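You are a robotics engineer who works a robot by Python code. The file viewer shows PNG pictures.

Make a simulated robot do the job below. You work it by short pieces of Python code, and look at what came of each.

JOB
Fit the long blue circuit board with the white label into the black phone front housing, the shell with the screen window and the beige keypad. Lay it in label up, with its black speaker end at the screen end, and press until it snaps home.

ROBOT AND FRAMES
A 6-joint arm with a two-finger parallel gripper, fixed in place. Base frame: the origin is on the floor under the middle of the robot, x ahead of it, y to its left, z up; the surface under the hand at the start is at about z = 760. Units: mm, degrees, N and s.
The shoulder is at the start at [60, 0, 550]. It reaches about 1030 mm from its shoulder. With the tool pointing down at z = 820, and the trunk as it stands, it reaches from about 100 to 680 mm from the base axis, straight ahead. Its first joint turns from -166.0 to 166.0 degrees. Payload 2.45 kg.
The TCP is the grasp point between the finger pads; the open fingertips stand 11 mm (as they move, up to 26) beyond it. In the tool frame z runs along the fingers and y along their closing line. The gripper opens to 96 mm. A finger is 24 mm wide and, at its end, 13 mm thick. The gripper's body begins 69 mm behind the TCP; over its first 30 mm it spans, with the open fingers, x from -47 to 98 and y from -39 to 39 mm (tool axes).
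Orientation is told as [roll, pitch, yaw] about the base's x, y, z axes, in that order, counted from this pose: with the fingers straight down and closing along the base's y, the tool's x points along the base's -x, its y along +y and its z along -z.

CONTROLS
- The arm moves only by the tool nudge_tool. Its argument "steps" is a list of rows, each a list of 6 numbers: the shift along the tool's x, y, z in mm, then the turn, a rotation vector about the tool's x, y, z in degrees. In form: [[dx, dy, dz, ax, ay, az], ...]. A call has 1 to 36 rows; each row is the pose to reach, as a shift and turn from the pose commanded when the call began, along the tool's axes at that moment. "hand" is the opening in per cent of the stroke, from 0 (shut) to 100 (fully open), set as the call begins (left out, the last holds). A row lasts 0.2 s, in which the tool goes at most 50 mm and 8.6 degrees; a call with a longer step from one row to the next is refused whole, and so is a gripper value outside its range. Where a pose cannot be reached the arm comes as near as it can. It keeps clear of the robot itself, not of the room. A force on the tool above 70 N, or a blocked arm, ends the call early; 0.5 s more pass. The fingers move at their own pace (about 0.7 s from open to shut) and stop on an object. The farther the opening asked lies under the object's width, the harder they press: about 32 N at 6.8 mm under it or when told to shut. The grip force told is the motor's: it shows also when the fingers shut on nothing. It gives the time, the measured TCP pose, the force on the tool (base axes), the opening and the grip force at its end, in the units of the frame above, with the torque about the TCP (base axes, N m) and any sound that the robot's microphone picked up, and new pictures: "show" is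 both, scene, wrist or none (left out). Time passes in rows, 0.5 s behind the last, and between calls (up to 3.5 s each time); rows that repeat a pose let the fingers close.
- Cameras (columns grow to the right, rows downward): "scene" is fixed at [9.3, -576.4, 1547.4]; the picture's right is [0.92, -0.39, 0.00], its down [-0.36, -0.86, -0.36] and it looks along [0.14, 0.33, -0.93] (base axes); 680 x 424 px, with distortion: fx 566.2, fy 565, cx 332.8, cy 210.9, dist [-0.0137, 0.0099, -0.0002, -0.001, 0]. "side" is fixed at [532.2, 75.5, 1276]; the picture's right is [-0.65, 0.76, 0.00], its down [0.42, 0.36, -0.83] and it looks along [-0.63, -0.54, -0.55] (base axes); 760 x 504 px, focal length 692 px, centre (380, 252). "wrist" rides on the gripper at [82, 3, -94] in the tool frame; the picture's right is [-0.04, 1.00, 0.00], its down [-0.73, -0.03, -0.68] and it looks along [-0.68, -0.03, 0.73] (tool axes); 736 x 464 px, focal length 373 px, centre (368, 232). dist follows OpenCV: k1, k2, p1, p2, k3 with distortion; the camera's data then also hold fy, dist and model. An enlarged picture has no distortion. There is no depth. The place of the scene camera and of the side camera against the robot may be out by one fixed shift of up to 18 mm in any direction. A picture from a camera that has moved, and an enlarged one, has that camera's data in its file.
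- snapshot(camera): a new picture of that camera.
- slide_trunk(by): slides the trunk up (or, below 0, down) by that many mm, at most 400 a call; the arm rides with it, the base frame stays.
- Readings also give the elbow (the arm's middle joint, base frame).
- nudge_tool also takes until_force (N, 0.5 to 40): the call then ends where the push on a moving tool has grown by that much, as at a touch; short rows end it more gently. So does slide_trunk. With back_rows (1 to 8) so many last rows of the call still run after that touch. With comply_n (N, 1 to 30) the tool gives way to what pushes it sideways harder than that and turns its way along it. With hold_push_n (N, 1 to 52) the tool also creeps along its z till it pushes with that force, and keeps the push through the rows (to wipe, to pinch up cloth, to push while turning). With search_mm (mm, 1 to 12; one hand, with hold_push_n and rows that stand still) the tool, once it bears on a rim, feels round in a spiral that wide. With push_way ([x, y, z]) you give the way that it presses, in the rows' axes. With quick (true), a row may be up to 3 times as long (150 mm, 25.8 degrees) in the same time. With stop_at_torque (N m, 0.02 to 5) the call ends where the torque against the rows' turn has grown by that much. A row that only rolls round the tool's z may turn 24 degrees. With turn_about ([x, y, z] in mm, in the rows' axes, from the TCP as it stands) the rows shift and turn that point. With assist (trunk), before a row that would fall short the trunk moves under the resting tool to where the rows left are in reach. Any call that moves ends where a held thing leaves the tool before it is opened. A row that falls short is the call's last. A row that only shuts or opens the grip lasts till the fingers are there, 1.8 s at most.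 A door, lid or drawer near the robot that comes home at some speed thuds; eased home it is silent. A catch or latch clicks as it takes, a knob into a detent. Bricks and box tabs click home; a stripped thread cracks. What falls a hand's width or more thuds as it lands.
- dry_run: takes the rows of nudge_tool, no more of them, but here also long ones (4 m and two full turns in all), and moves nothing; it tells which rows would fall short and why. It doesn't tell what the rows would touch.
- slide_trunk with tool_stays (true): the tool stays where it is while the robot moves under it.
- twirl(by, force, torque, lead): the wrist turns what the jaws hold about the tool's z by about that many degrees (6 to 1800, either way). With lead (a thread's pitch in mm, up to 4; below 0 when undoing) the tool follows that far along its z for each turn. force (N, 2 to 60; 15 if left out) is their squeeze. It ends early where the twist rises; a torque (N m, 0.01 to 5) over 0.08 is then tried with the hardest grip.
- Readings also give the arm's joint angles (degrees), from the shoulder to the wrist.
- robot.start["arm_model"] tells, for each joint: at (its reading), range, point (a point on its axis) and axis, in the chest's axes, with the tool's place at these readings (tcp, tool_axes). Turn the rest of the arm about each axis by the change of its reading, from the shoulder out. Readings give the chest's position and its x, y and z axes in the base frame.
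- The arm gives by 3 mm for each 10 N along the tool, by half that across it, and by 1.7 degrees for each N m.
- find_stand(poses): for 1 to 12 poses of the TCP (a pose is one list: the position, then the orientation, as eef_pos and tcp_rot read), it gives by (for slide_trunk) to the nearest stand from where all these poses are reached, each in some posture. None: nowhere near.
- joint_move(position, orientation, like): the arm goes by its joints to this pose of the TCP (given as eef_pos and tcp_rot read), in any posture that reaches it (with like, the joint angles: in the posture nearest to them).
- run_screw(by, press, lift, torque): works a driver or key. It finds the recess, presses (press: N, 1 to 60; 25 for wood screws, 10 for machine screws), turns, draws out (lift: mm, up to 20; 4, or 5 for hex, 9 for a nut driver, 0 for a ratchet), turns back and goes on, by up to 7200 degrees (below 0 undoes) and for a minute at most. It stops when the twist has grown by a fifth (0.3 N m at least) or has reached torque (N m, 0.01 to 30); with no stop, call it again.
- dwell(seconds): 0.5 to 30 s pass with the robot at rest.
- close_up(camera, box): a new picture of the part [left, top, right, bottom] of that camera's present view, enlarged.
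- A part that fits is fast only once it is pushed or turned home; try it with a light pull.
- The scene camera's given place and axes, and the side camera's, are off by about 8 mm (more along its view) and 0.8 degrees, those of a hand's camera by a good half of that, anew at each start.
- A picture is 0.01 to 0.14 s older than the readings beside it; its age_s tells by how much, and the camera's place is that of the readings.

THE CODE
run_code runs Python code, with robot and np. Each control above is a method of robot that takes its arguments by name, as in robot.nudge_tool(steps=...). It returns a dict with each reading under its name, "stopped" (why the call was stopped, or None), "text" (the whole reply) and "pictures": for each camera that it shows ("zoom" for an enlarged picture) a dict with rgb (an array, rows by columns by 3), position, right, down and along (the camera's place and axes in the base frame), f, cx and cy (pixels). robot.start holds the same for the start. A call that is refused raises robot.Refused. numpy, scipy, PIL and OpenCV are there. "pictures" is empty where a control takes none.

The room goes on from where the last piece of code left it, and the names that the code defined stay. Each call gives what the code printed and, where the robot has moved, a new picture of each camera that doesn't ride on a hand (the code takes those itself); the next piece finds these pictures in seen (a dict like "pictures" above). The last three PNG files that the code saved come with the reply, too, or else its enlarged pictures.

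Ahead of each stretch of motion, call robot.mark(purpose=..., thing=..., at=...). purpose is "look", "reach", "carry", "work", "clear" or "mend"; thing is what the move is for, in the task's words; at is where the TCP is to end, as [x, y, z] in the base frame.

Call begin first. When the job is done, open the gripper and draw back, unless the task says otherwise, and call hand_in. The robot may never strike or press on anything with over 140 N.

Request:
begin()

```text
The code runs in /workdir/runs/start0.
time_s: 0.0
eef_pos: [260.8, -366.2, 928.1]
tcp_rot: [0.0, 0.0, -0.1]
ft_force: [-0.2, 0.2, -0.4]
ft_torque: [0.0, -0.04, 0.01]
grip_width: 96.2
grasp_force: 0.1
joint angles: [61.2, 5.7, 0.0, 60.9, 0.0, 113.4, -61.2]
elbow: [98.7, -73.0, 960.1]
trunk travel left (down, up): [-85.0, 65.0]
chest position: [1.4, -0.3, 550.0]
chest axes: [[1.0, -0.0004, 0.0], [0.0004, 1.0, 0.0001], [0.0, -0.0001, 1.0]]
at 0 s; pictures: scene, side
```

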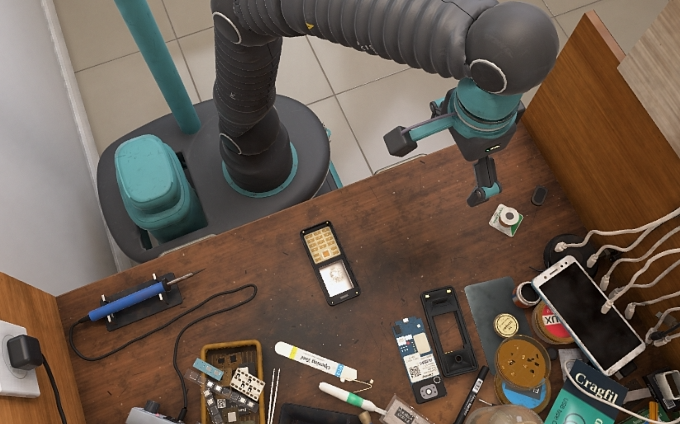

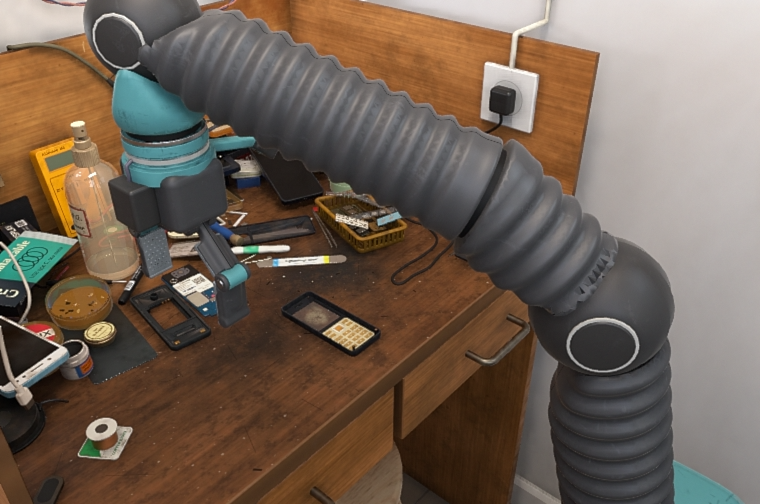

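```python
print(robot.start.keys())
print(robot.start['arm_model'])
from PIL import Image
def save(p,name): Image.fromarray(p['rgb']).save(name)
z1=robot.close_up(camera='scene',box=[370,275,500,415]); print(z1['text'])
save(z1['pictures']['zoom'],'a.png')
z2=robot.close_up(camera='scene',box=[275,210,385,320])
save(z2['pictures']['zoom'],'b.png')
w=robot.snapshot(camera='wrist'); print(w['pictures'].keys()); save(w['pictures']['wrist'],'c.png')
print({k:v for k,v in w['pictures']['wrist'].items() if k!='rgb'})
print({k:v for k,v in z1['pictures']['zoom'].items() if k!='rgb'})
```

```text
dict_keys(['stopped', 'text', 'time_s', 'eef_pos', 'tcp_rot', 'ft_force', 'ft_torque', 'grip_width', 'grasp_force', 'joint angles', 'elbow', 'trunk travel left (down, up)', 'chest position', 'chest axes', 'pictures', 'arm_model'])
{'at': [61.23, 5.72, 0.0, 60.9, 0.0, 113.37, -61.21], 'range': [[-164.0, 164.0], [-84.0, 118.0], [0.0, 0.0], [2.0, 147.0], [-164.0, 164.0], [-115.0, 115.0], [-172.0, 172.0]], 'point': [[60.0, 0.0, -174.9], [60.0, 0.0, 0.1], [66.0, -10.9, 124.3], [99.1, -71.2, 410.0], [145.8, -156.2, 495.5], [261.1, -366.3, 599.2], [261.1, -366.3, 529.2]], 'axis': [[0.0, -0.0001, -1.0], [0.8766, 0.4813, 0.0], [0.0, 0.0, 0.0], [0.8766, 0.4813, 0.0], [0.4418, -0.8046, 0.3968], [0.8766, 0.4812, -0.0001], [0.0, -0.0001, -1.0]], 'slides': [False, False, False, False, False, False, False], 'tcp': [261.1, -366.3, 377.6], 'tool_axes': [[-1.0, 0.0005, 0.0], [0.0005, 1.0, -0.0001], [0.0, -0.0001, -1.0]]}
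3.00 times; it has an f, cx and cy of its own
dict_keys(['wrist'])
{'position': array([ 178.3, -363.8, 1020.1]), 'right': array([ 4.230e-02,  9.991e-01, -1.000e-04]), 'down': array([ 0.7343, -0.0311,  0.6781]), 'along': array([ 0.6776, -0.0288, -0.7349]), 'f': 373.2, 'cx': 368.0, 'cy': 232.0, 'age_s': 0.023}
{'position': array([   9.3, -576.4, 1547.4]), 'right': array([ 0.9222, -0.3868,  0.    ]), 'down': array([-0.3609, -0.8603, -0.36  ]), 'along': array([ 0.1392,  0.3319, -0.933 ]), 'f': 1701.2, 'cx': 31.7, 'cy': -193.3, 'age_s': 0.07}
at 0 s; pictures: a.png, b.png, c.png
```

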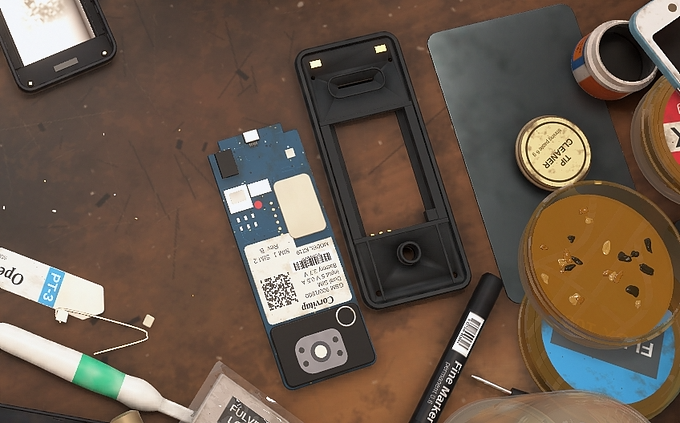

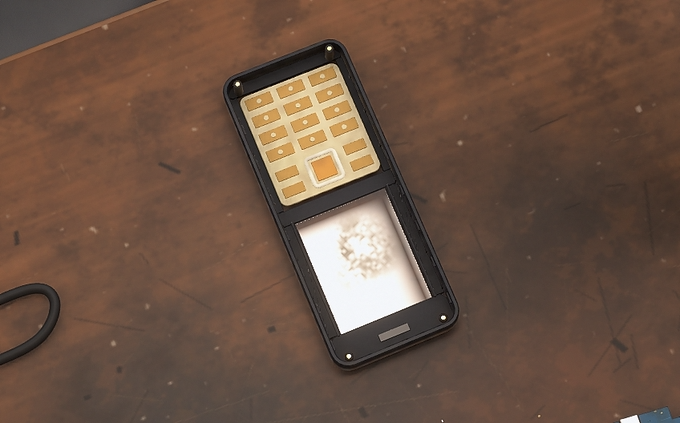

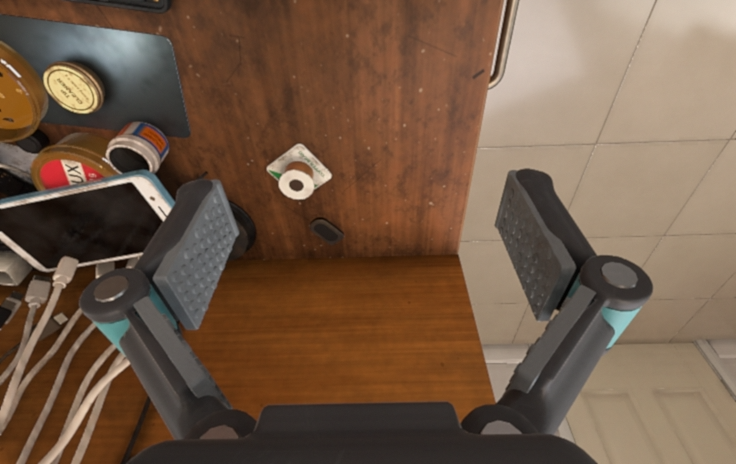

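```python
P={}
def cu(cam,box,name):
    z=robot.close_up(camera=cam,box=box); p=z['pictures']['zoom']; P[name]=p; save(p,name+'.png'); print(name,z['text'],p['rgb'].shape,p['f'],p['cx'],p['cy']); return p
P['w0']=w['pictures']['wrist']
cu('scene',[370,305,480,410],'sb')
cu('side',[130,255,240,355],'db')
cu('side',[275,285,390,362],'dh')
```

```text
sb 4.00 times; it has an f, cx and cy of its own (423, 680, 3) 2265.2 -30.2 -377.5
db 5.04 times; it has an f, cx and cy of its own (504, 760, 3) 3489.5 1362.8 -15.1
dh 6.55 times; it has an f, cx and cy of its own (504, 760, 3) 4531.8 690.9 -216.0
at 0 s; pictures: sb.png, db.png, dh.png
```

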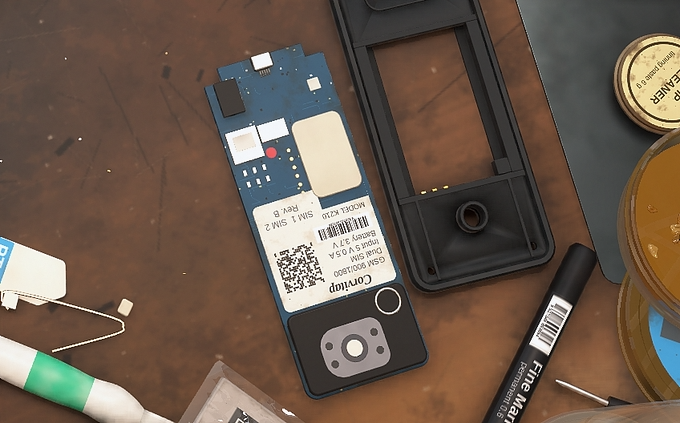

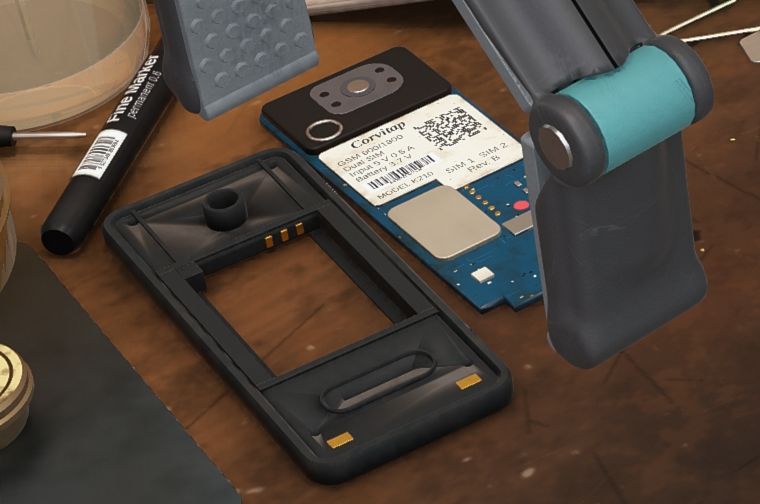

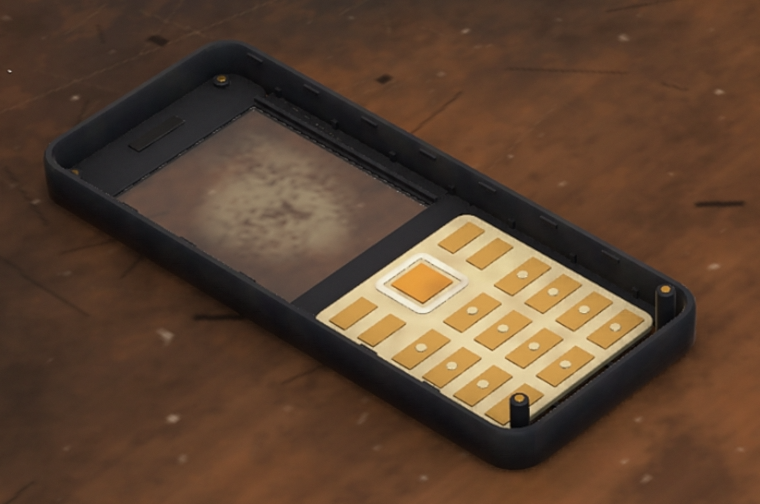

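```python
cu('scene',[370,308,460,364],'sb1')
cu('scene',[380,355,470,411],'sb2')
cu('scene',[275,215,385,310],'sh')
```

```text
sb1 7.51 times; it has an f, cx and cy of its own (423, 680, 3) 4254.3 -279.0 -731.9
sb2 7.48 times; it has an f, cx and cy of its own (423, 680, 3) 4235.6 -352.1 -1081.5
sh 4.45 times; it has an f, cx and cy of its own (423, 680, 3) 2517.1 352.2 -18.5
at 0 s; pictures: sb1.png, sb2.png, sh.png
```

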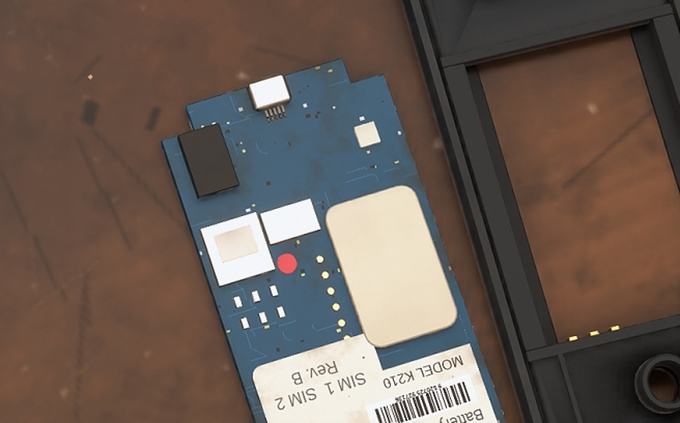

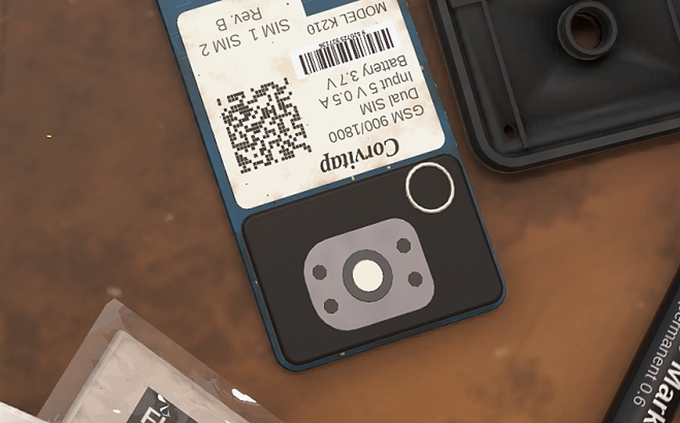

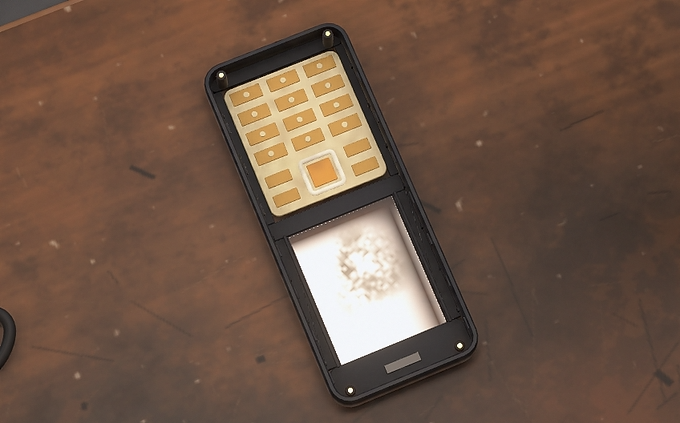

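```python
def ray(p,uv):
    d=p['along']+p['right']*(uv[0]-p['cx'])/p['f']+p['down']*(uv[1]-p['cy'])/p.get('fy',p['f'])
    return np.array(p['position'],float),d/np.linalg.norm(d)
def tri(*obs):
    A=np.zeros((3,3));b=np.zeros(3);R=[]
    for n,uv in obs:
        o,d=ray(P[n],uv);M=np.eye(3)-np.outer(d,d);A+=M;b+=M@o;R.append((o,M))
    x=np.linalg.solve(A,b)
    return x,[round(float(np.linalg.norm(M@(x-o))),2) for o,M in R]
def onz(n,uv,z):
    o,d=ray(P[n] if isinstance(n,str) else n,uv);return o+d*(z-o[2])/d[2]
def proj(p,X):
    if isinstance(p,str):p=P[p]
    d=np.array(X,float)-p['position'];z=d@p['along']
    return np.array([p['cx']+p['f']*(d@p['right'])/z,p['cy']+p['f']*(d@p['down'])/z]).T
np.set_printoptions(precision=2,suppress=True)
for nm,a,b in [('postA',('sh',(221,75.5)),('dh',(665,290))),('postB',('sh',(328,33.5)),('dh',(519,398))),('sA',('sh',(350,390.5)),('dh',(221,79))),('sB',('sh',(459.5,345.5)),('dh',(75,173))),('okkey',('sh',(322,172)),('dh',(422,283))),
 ('red',('sb1',(287,263.5)),('db',(521,205))),('spk',('sb2',(367,275)),('db',(357,86))),('ring',('sb2',(430,187)),('db',(324,130))),('sq',('sb1',(367,134)),('db',(483,273))),('corner',('sb1',(384,75)),('db',(481,307)))]:
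    print(nm,*tri(a,b))
for nm,n,uv in [('c1','sb1',(162,140)),('c2','sb1',(186,105)),('c3','sb1',(342,59)),('c4','sb1',(384,75)),('n','sb1',(350,83)),('l','sb1',(254,420)),('r','sb1',(503,420)),('l2','sb2',(273,350)),('r2','sb2',(505,285)),('e','sb2',(300,371)),('e2','sb2',(490,312))]:
    print(nm,onz(n,uv,764))
```

```text
postA [  74.87 -317.11  774.25] [2.93, 2.93]
postB [ 112.33 -317.12  774.59] [2.78, 2.78]
sA [  74.48 -426.53  765.38] [2.97, 2.97]
sB [ 111.72 -426.51  765.44] [2.75, 2.75]
okkey [  93.51 -357.36  765.72] [2.85, 2.85]
red [ 148.11 -517.19  764.98] [2.84, 2.84]
spk [ 145.8  -585.06  767.9 ] [3.03, 3.03]
ring [ 162.56 -575.91  767.65] [2.85, 2.85]
sq [ 171.36 -501.8   765.8 ] [2.71, 2.71]
corner [ 179.03 -493.11  764.77] [2.55, 2.55]
c1 [ 134.45 -486.53  764.  ]
c2 [ 141.19 -482.45  764.  ]
c3 [ 171.26 -485.91  764.  ]
c4 [ 177.1  -491.55  764.  ]
n [ 170.69 -490.45  764.  ]
l [ 128.67 -538.01  764.  ]
r [ 169.71 -555.22  764.  ]
l2 [ 123.19 -588.24  764.  ]
r2 [ 165.64 -594.26  764.  ]
e [ 126.03 -593.21  764.  ]
e2 [ 161.16 -597.29  764.  ]
at 0 s; pictures: none, as the robot has not moved
```

```python
import cv2, pickle, time
def mosaic(cam,box,k,f0,c0):
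    # virtual pinhole picture, k times enlarged
    W0,H0=(680,424) if cam=='scene' else ((760,504) if cam=='side' else (736,464))
    tw,th=W0/k,H0/k
    l,t,r,b=box
    W,H=int((r-l)*k),int((b-t)*k)
    f=f0*k;cx=(c0[0]-l)*k;cy=(c0[1]-t)*k
    acc=np.zeros((H,W,3),np.float32);wt=np.zeros((H,W),np.float32)
    nx=max(1,int(np.ceil((r-l-tw)/(tw*0.92)))+1);ny=max(1,int(np.ceil((b-t-th)/(th*0.92)))+1)
    for x in np.linspace(l,max(l,r-tw),nx):
        for y in np.linspace(t,max(t,b-th),ny):
            bx=[int(x),int(y),min(W0,int(x+tw)),min(H0,int(y+th))]
            p=robot.close_up(camera=cam,box=bx)['pictures']['zoom']
            s=f/p['f'];M=np.array([[s,0,cx-s*p['cx']],[0,s,cy-s*p['cy']]])
            m=np.zeros(p['rgb'].shape[:2],np.float32);m[2:-2,2:-2]=1
            mm=cv2.warpAffine(m,M,(W,H));acc+=cv2.warpAffine(p['rgb'].astype(np.float32),M,(W,H),flags=cv2.INTER_CUBIC)*mm[...,None];wt+=mm
    q=dict(p);q.update(rgb=np.clip(acc/np.maximum(wt,1e-3)[...,None],0,255).astype(np.uint8),f=f,cx=cx,cy=cy)
    return q
t0=time.time()
P['S0']=mosaic('scene',[200,170,600,424],5,566.2,(332.8,210.9))
P['D0']=mosaic('side',[0,220,480,504],4,692,(380,252))
print(time.time()-t0)
def ortho(p,z,x0,x1,y0,y1,s):
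    if isinstance(p,str):p=P[p]
    xs=x0+np.arange(int((x1-x0)*s))/s;ys=y1-np.arange(int((y1-y0)*s))/s
    X,Y=np.meshgrid(xs,ys);pts=np.stack([X.ravel(),Y.ravel(),np.full(X.size,z)],1)
    uv=proj(p,pts).astype(np.float32);uv[((pts-p['position'])@p['along'])<1]=-1e4
    return cv2.remap(p['rgb'],uv[:,0].reshape(X.shape),uv[:,1].reshape(X.shape),cv2.INTER_CUBIC)
def grid(im,x0,x1,y0,y1,s,st=10):
    im=im.copy();ov=im.copy()
    for x in range(int(np.ceil(x0/st)*st),int(x1),st):
        cv2.line(ov,(int((x-x0)*s),0),(int((x-x0)*s),im.shape[0]),(0,255,0),1)
    for y in range(int(np.ceil(y0/st)*st),int(y1),st):
        cv2.line(ov,(0,int((y1-y)*s)),(im.shape[1],int((y1-y)*s)),(0,255,0),1)
    im=cv2.addWeighted(im,.75,ov,.25,0)
    for x in range(int(np.ceil(x0/st)*st),int(x1),st): cv2.putText(im,str(x),(int((x-x0)*s)+1,10),0,.35,(255,255,0),1)
    for y in range(int(np.ceil(y0/st)*st),int(y1),st): cv2.putText(im,str(y),(0,int((y1-y)*s)-1),0,.35,(255,255,0),1)
    return im
a=(90,250,-640,-450,5)
Image.fromarray(grid(ortho('S0',764,*a),*a)).save('o1.png')
save(P['D0'],'o2.png')
```

```text
17.70810294151306
at 0 s; pictures: o1.png, o2.png
```

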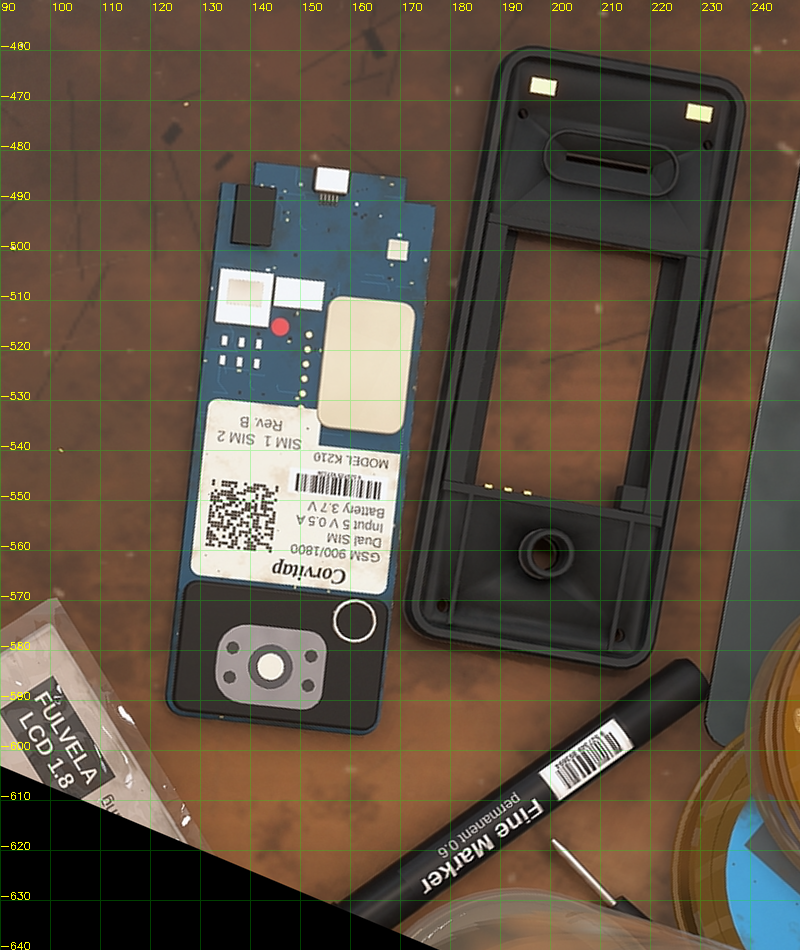

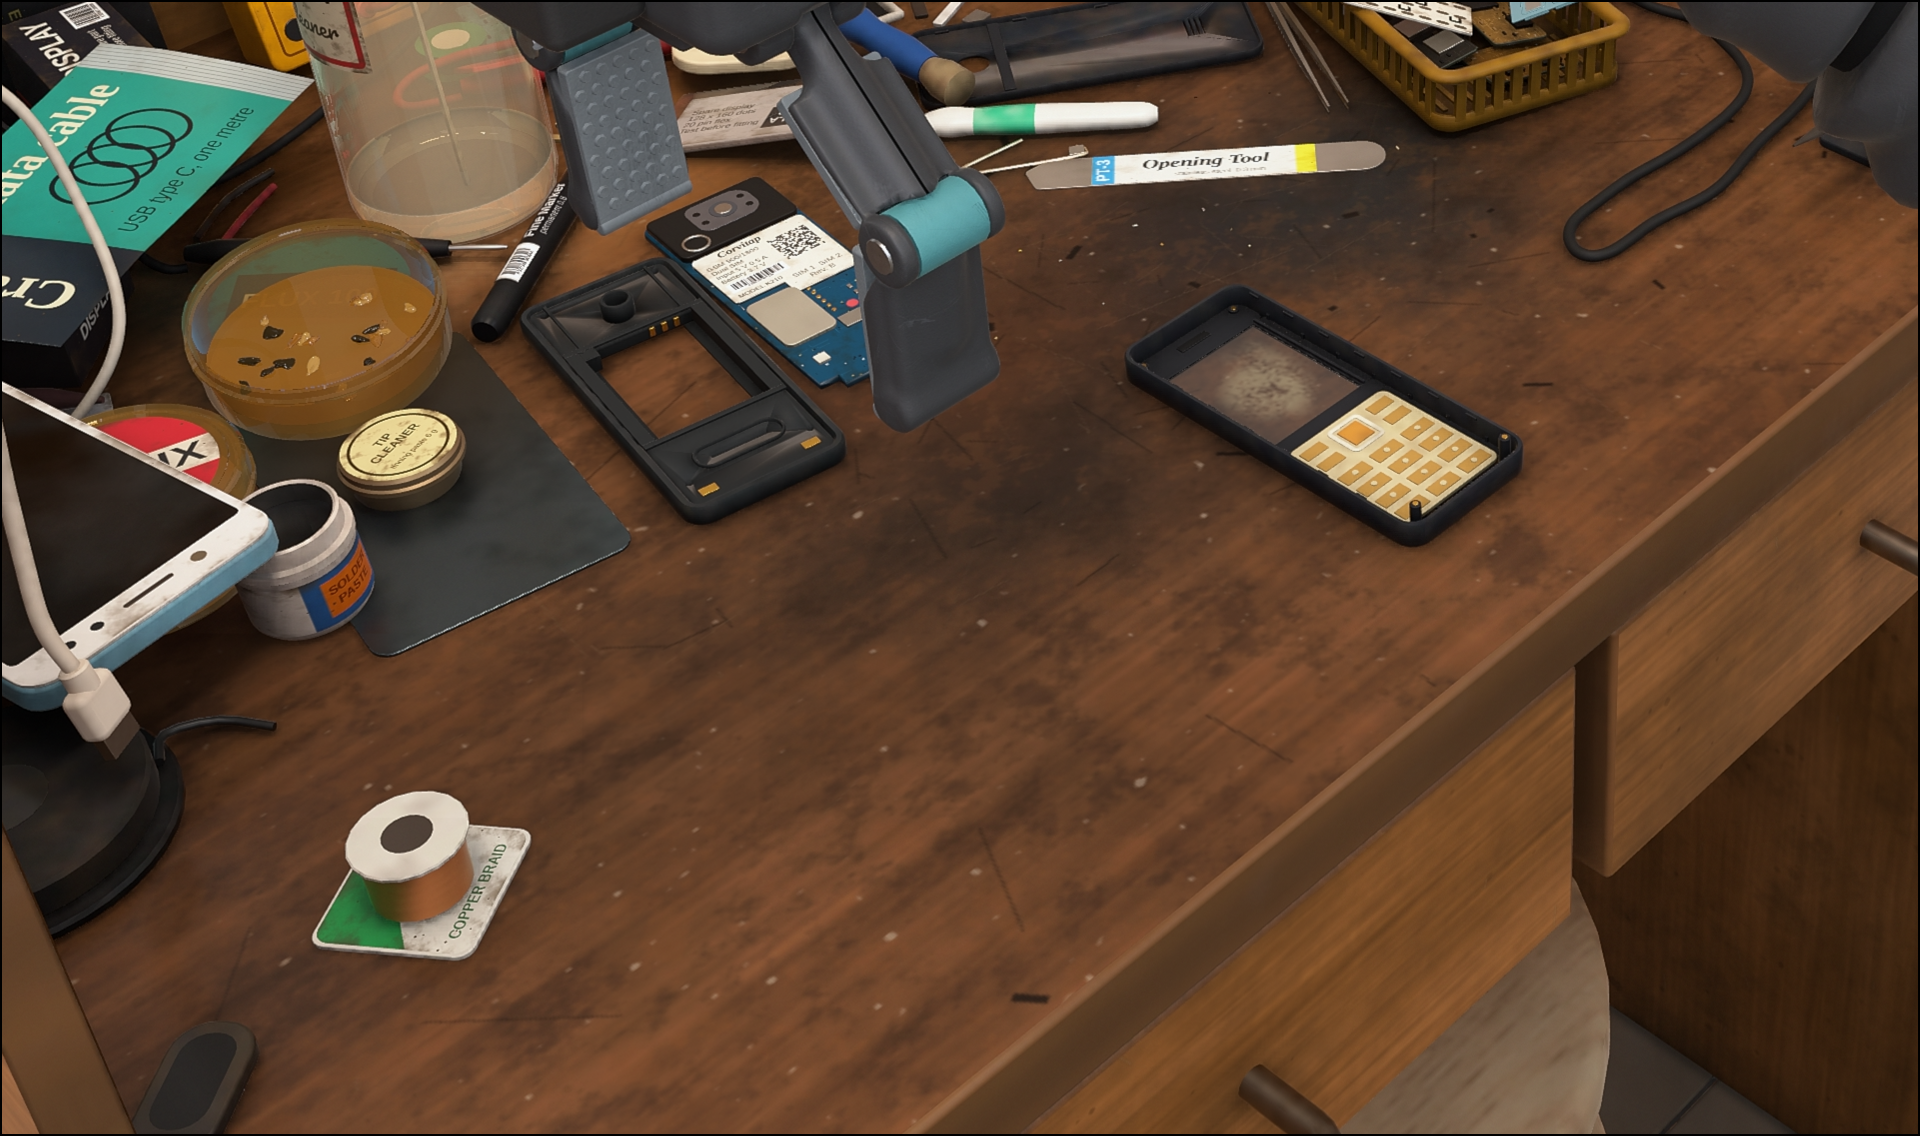

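```python
cu('side',[20,100,290,330],'dg')
cu('scene',[370,60,560,220],'sg')
cu('scene',[360,360,560,424],'sbot')
for uv in [(340,190),(557,150),(450,240),(450,180)]: print(onz('D0',uv,760))
```

```text
dg 2.19 times; it has an f, cx and cy of its own (504, 760, 3) 1517.2 832.7 333.1
sg 2.63 times; it has an f, cx and cy of its own (423, 680, 3) 1490.3 -9.3 399.2
sbot 3.38 times; it has an f, cx and cy of its own (423, 680, 3) 1914.8 -92.5 -315.5
[ 216.86 -701.35  760.  ]
[ 157.35 -667.78  760.  ]
[ 208.9  -648.98  760.  ]
[ 190.31 -679.15  760.  ]
at 0 s; pictures: dg.png, sg.png, sbot.png
```

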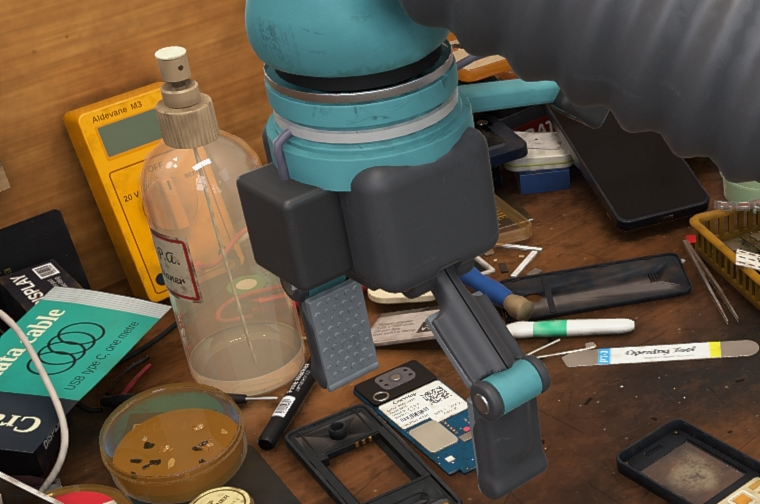

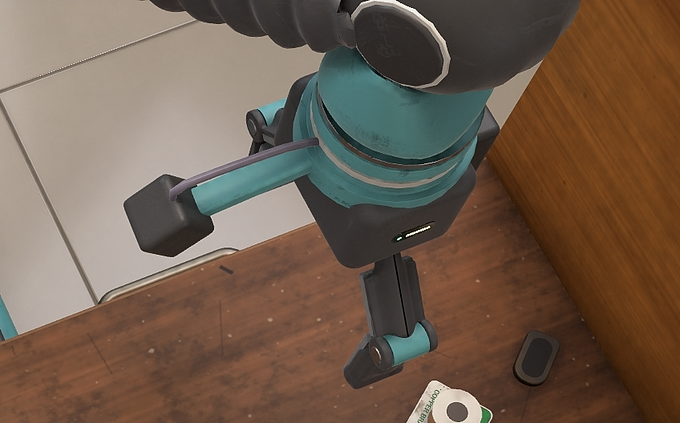

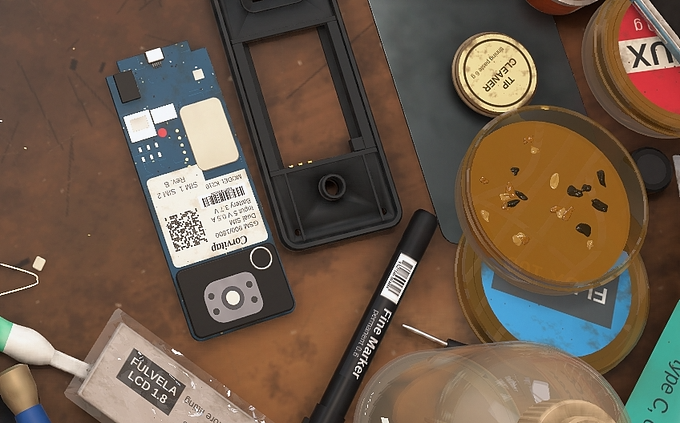

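```python
P['W0']=mosaic('wrist',[0,0,736,464],2,373.2,(368,232))
POSE={'W0':(np.array(robot.start['eef_pos']),np.array(robot.start['tcp_rot']))}
print(robot.start['eef_pos'],robot.start['tcp_rot'])
a=(0,440,-640,-270,2)
ims=[grid(ortho(n,760,*a),*a,st=50) for n in ['S0','D0','W0']]
for i,im in enumerate(ims): Image.fromarray(im).save(f'o{i}.png')
```

```text
[260.8, -366.2, 928.1] [0.0, 0.0, -0.1]
at 0 s; pictures: o0.png, o1.png, o2.png
```

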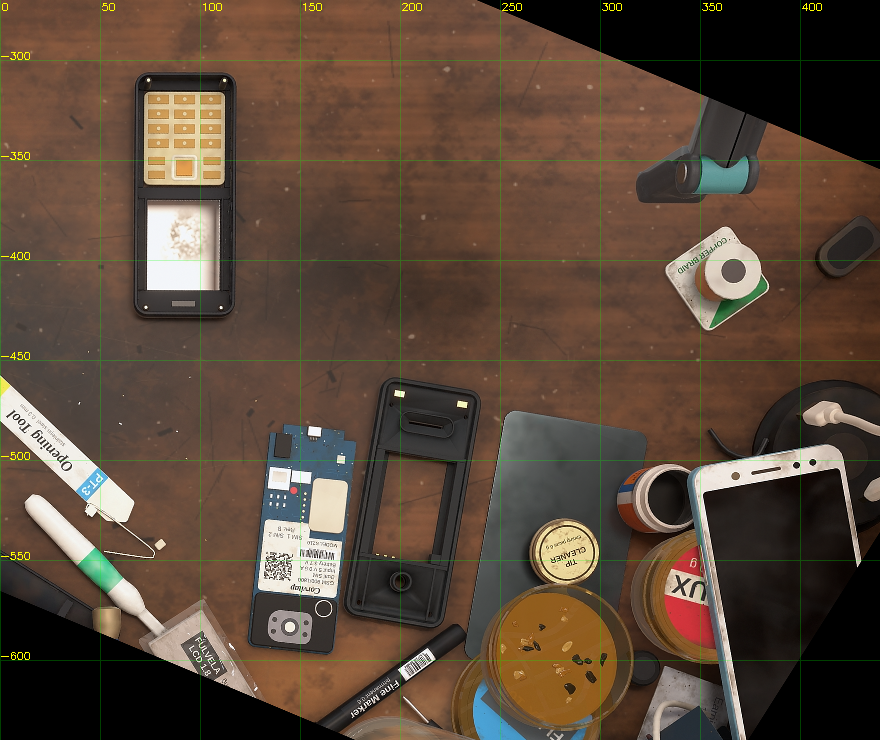

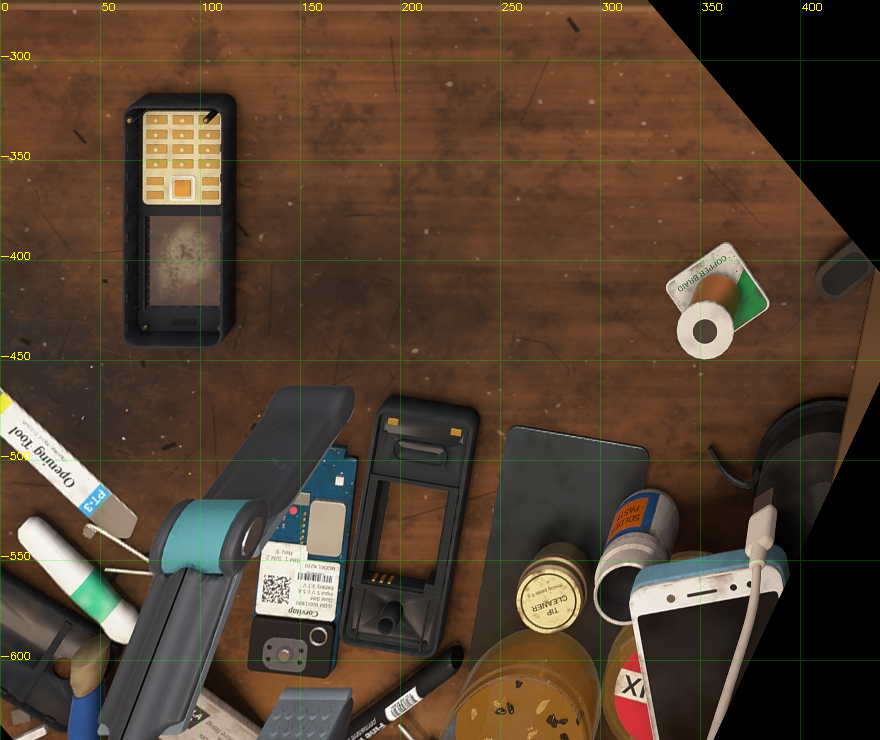

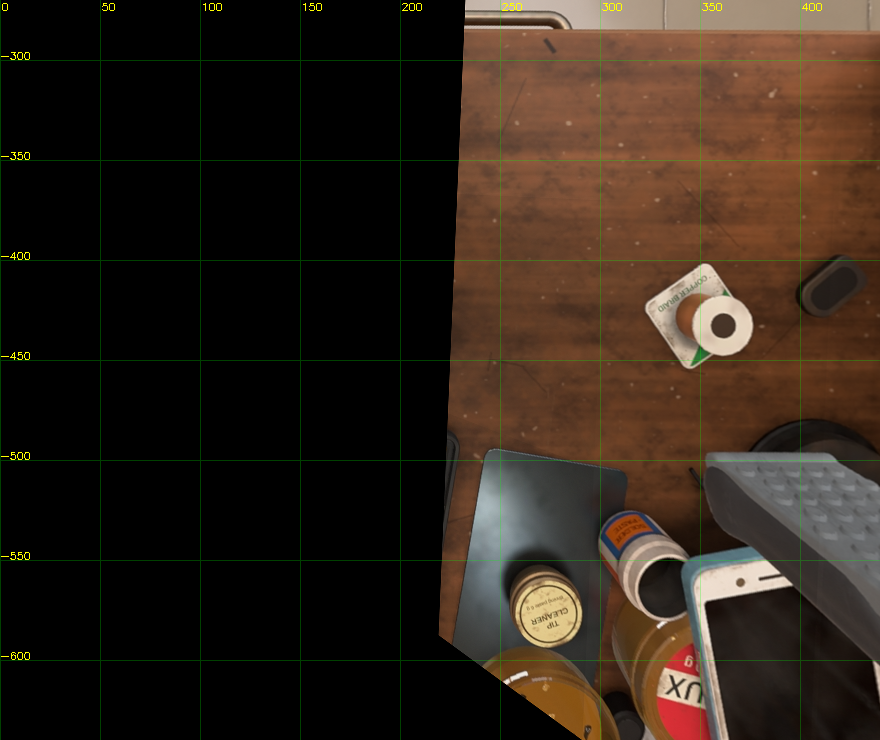

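```python
from scipy.spatial.transform import Rotation as Ro, Slerp
R0=np.diag([-1.,1,-1])
def Rm(rpy): return Ro.from_euler('xyz',rpy,degrees=True).as_matrix()@R0
def rpy(R): return Ro.from_matrix(R@R0).as_euler('xyz',degrees=True)
CMD=[np.array(robot.start['eef_pos'],float),Rm(robot.start['tcp_rot'])]
LOG=[]
def rows_for(poses):
    p0,Rc=CMD
    return [list(map(float,np.r_[Rc.T@(p-p0),Ro.from_matrix(Rc.T@R).as_rotvec(degrees=True)])) for p,R in poses]
def line(p1,R1,n,ease=True,start=None):
    p0,Rc=start or CMD;p1=np.array(p1,float)
    rv=Ro.from_matrix(Rc.T@R1).as_rotvec();out=[]
    for i in range(1,n+1):
        t=i/n
        if ease:t=0.5*t+0.5*(3*t*t-2*t**3)
        out.append((p0+(p1-p0)*t,Rc@Ro.from_rotvec(rv*t).as_matrix()))
    return out
def go(poses,**k):
    global last
    r=robot.nudge_tool(steps=rows_for(poses),**k);last=r;LOG.append(r)
    if r['stopped'] is None: CMD[0],CMD[1]=np.array(poses[-1][0],float),poses[-1][1]
    else: CMD[0],CMD[1]=np.array(r['eef_pos'],float),Rm(r['tcp_rot'])
    print(r['text']);print('cmd',CMD[0],rpy(CMD[1]))
    return r
def wshot(name,k=2):
    P[name]=mosaic('wrist',[0,0,736,464],k,373.2,(368,232));POSE[name]=(np.array(last['eef_pos']),np.array(last['tcp_rot']));save(P[name],name+'.png')
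ps=line([185,-445,905],Rm([0,0,-62]),10)
print(robot.dry_run(steps=rows_for(ps+[(np.array([138,-540,865.]),Rm([0,0,-96])),(np.array([134,-607,785.]),Rm([0,0,-96]))]))['text'])
robot.mark(purpose='reach',thing='blue circuit board',at=[134,-607,785])
go(ps,hand=56)
wshot('W1')
```

```text
every row is in reach
time_s: 2.4
eef_pos: [185.7, -445.7, 905.8]
tcp_rot: [0.2, 0.3, -62.0]
ft_force: [0.1, 0.2, -0.7]
ft_torque: [0.0, -0.02, -0.01]
grip_width: 54.3
grasp_force: 0.0
joint angles: [74.3, 11.2, 0.0, 57.6, 0.2, 111.4, -12.3]
elbow: [92.9, -114.7, 950.1]
joints allow a turn about the tool's z of: [180.0, -160.0]
trunk travel left (down, up): [-85.0, 65.0]
chest position: [1.4, -0.3, 550.0]
chest axes: [[1.0, 0.0, 0.0], [0.0, 1.0, 0.0001], [0.0, -0.0001, 1.0]]
cmd [ 185. -445.  905.] [  0.   0. -62.]
at 2 s; pictures: scene, side, W1.png
```

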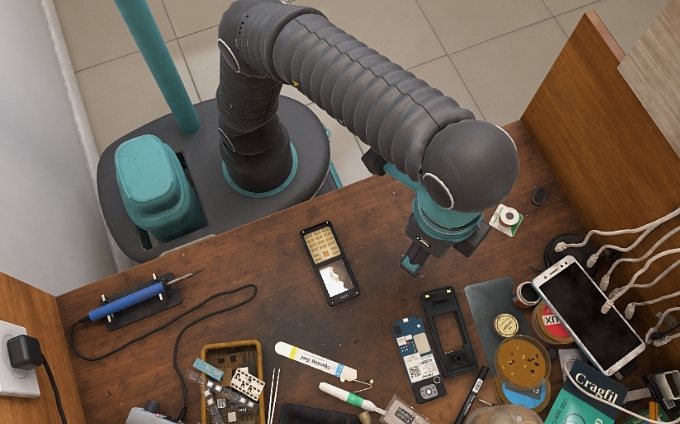

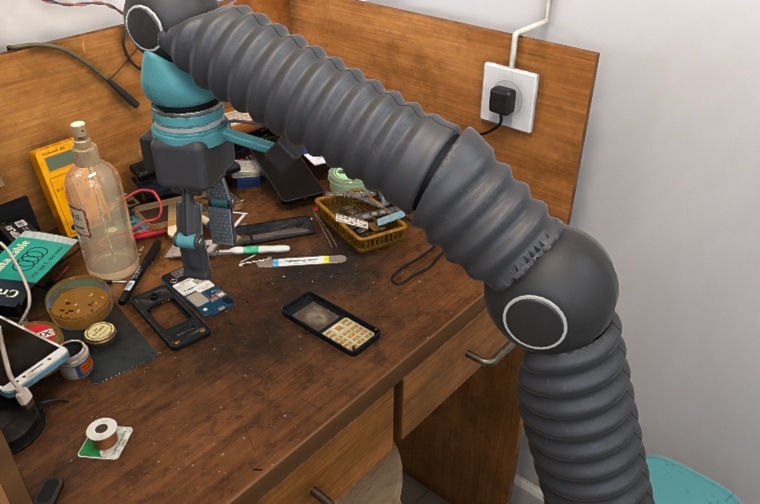

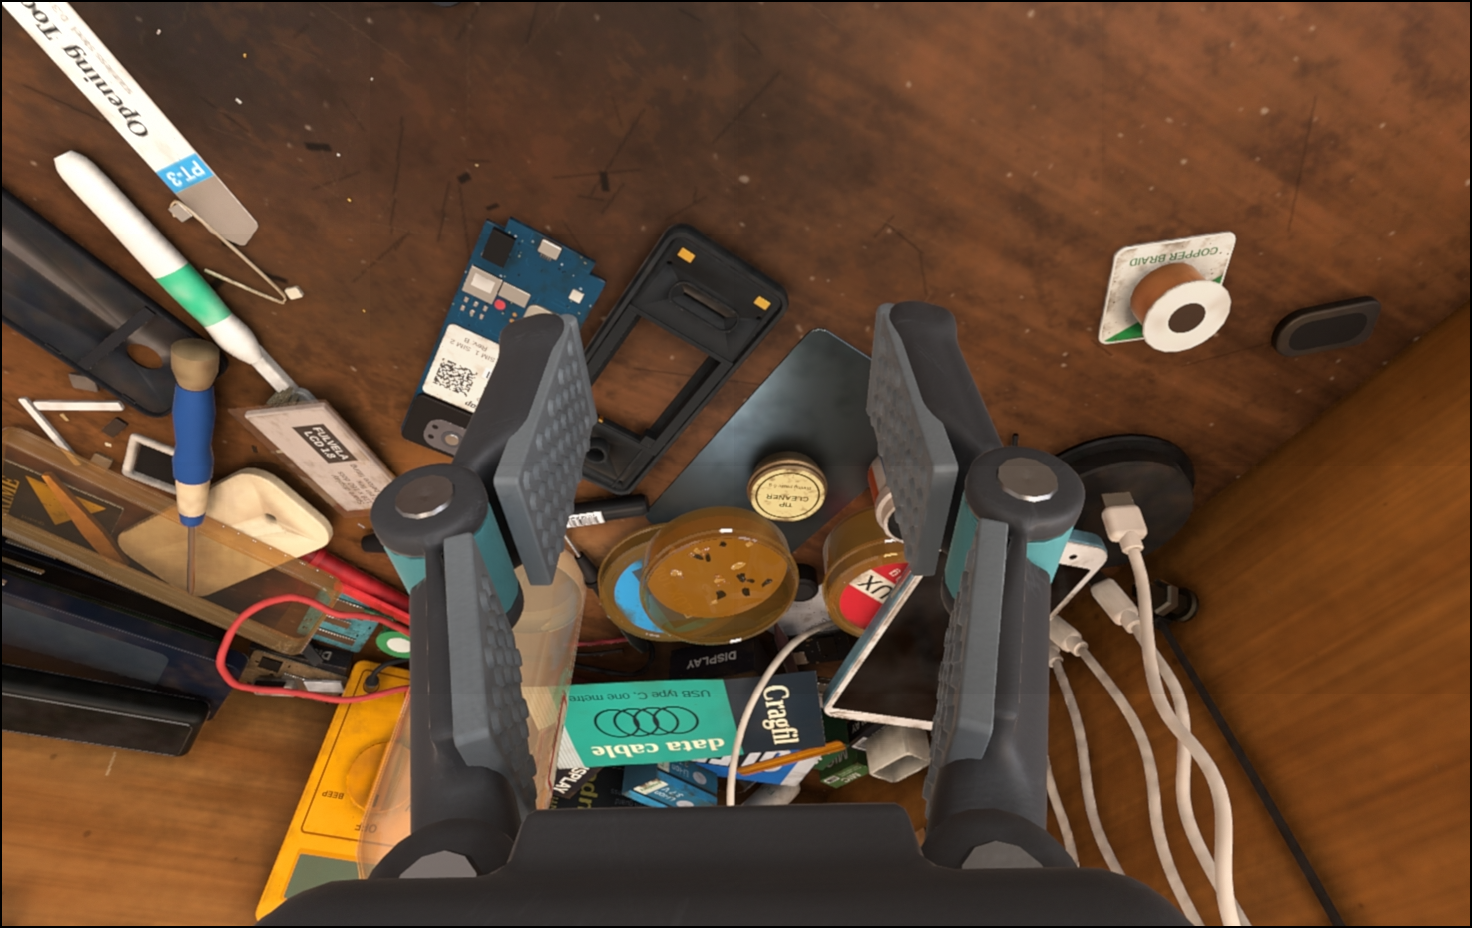

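```python
P['D1']=mosaic('side',[120,180,400,370],5,692,(380,252))
P['S1']=mosaic('scene',[370,215,484,290],6,566.2,(332.8,210.9))
go(line([141,-545,842],Rm([0,0,-96.2]),8))
wshot('W2',3)
Image.fromarray(cv2.resize(P['W2']['rgb'],None,fx=2/3,fy=2/3,interpolation=cv2.INTER_AREA)).save('W2.png')
```

```text
time_s: 4.4
eef_pos: [140.2, -545.5, 842.2]
tcp_rot: [0.1, 0.2, -96.4]
ft_force: [-0.3, -0.1, -0.5]
ft_torque: [0.0, 0.0, -0.03]
grip_width: 54.3
grasp_force: 0.0
joint angles: [81.7, 22.2, 0.0, 52.1, 0.2, 105.9, 14.6]
elbow: [89.1, -192.6, 917.9]
joints allow a turn about the tool's z of: [150.0, -180.0]
trunk travel left (down, up): [-85.0, 65.0]
chest position: [1.4, -0.3, 550.0]
chest axes: [[1.0, 0.0, 0.0], [0.0, 1.0, 0.0002], [0.0, -0.0002, 1.0]]
cmd [ 141. -545.  842.] [  0.    0.  -96.2]
at 4 s; pictures: scene, side, W2.png
```

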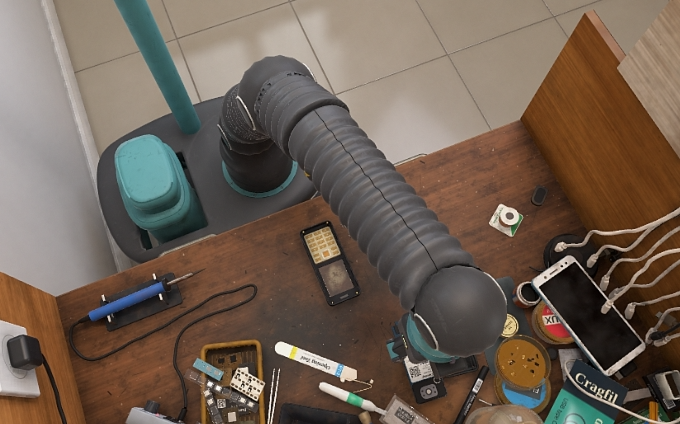

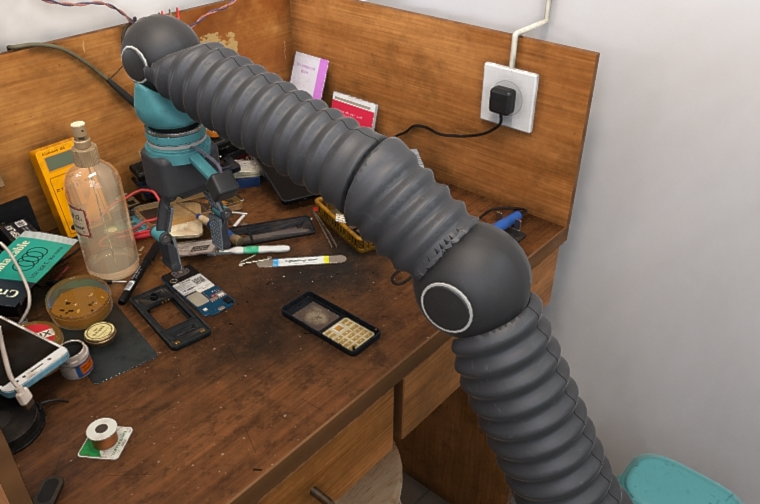

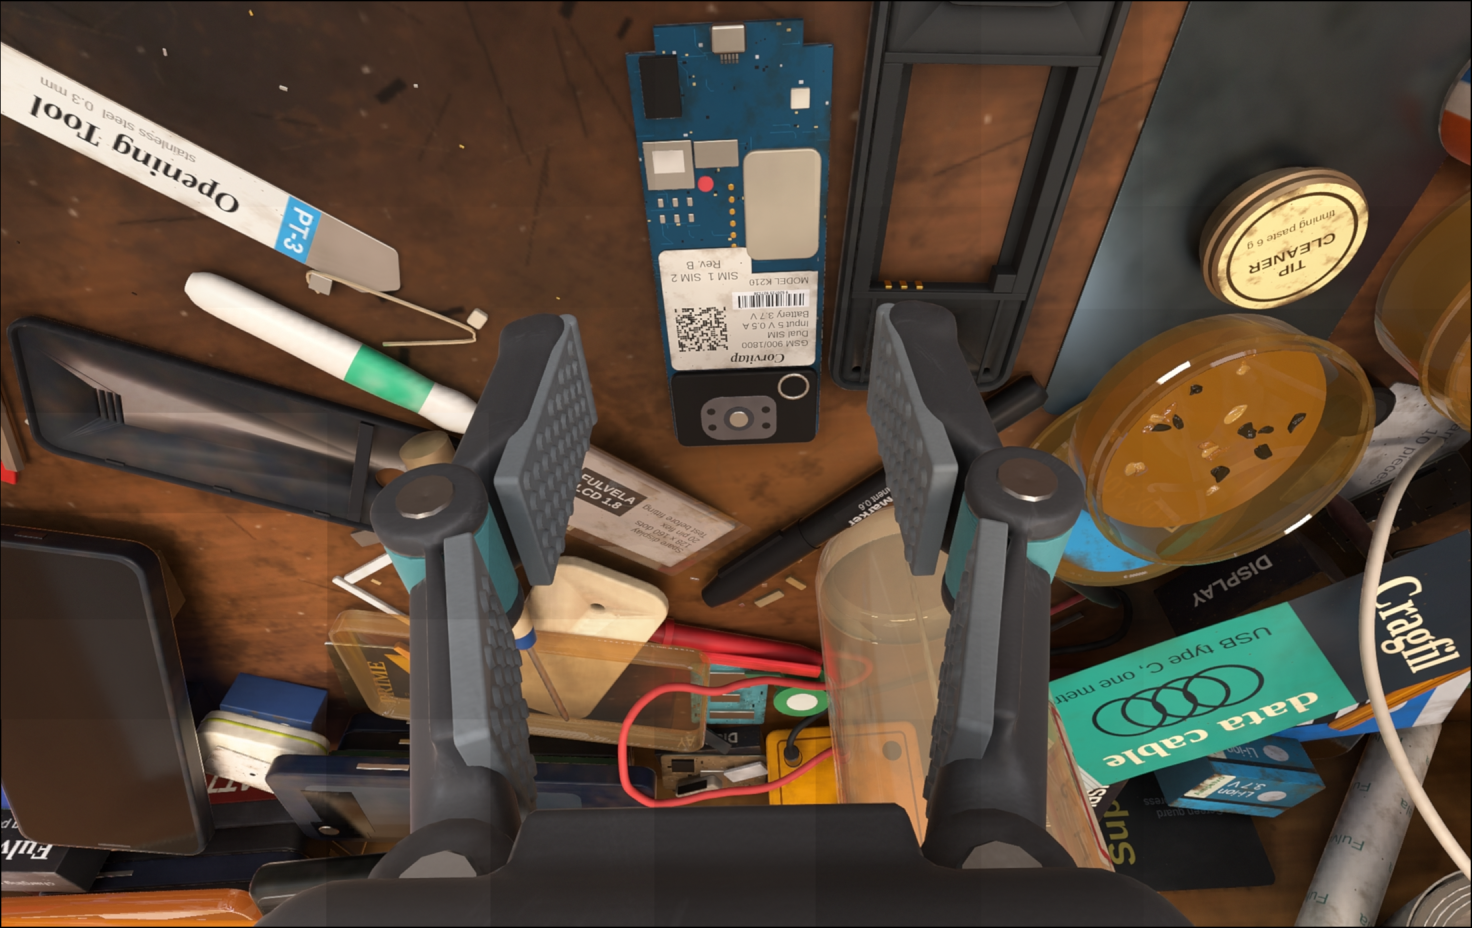

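```python
for n in ['W0','W1','W2']:
    p,r=POSE[n];R=Rm(r);q=P[n]
    print(n,R.T@(q['position']-p),np.round(R.T@q['right'],4).tolist(),np.round(R.T@q['along'],4).tolist(),q['position'])
for i in range(3):
    s=robot.snapshot(camera='wrist');print({k:v for k,v in s.items() if k!='pictures'},s['pictures']['wrist']['position'])
P['D2']=mosaic('side',[120,180,400,370],5,692,(380,252))
P['S2']=mosaic('scene',[280,205,500,424],6,566.2,(332.8,210.9))
a=(0,440,-660,-290,2)
ims=[grid(ortho(n,760,*a),*a,st=50) for n in ['W1','W2']]
for i,im in enumerate(ims): Image.fromarray(im).save(f'o{i}.png')
save(P['D2'],'D2.png')
```

```text
W0 [ 82.5    2.26 -92.  ] [-0.0406, 0.9992, 0.0001] [-0.6776, -0.0276, 0.7349] [ 178.3 -363.8 1020.1]
W1 [ 81.31   2.52 -91.77] [-0.0404, 0.9992, -0.0014] [-0.6804, -0.0265, 0.7325] [ 149.7 -373.3  998. ]
W2 [ 80.28   2.56 -91.02] [-0.0378, 0.9992, 0.0005] [-0.6784, -0.026, 0.7342] [ 151.5 -466.3  933.5]
{'stopped': None, 'text': 'taken', 'taken': ''} [ 151.5 -466.3  933.5]
{'stopped': None, 'text': 'taken', 'taken': ''} [ 151.5 -466.3  933.5]
{'stopped': None, 'text': 'taken', 'taken': ''} [ 151.5 -466.3  933.5]
at 4 s; pictures: o0.png, o1.png, D2.png
```

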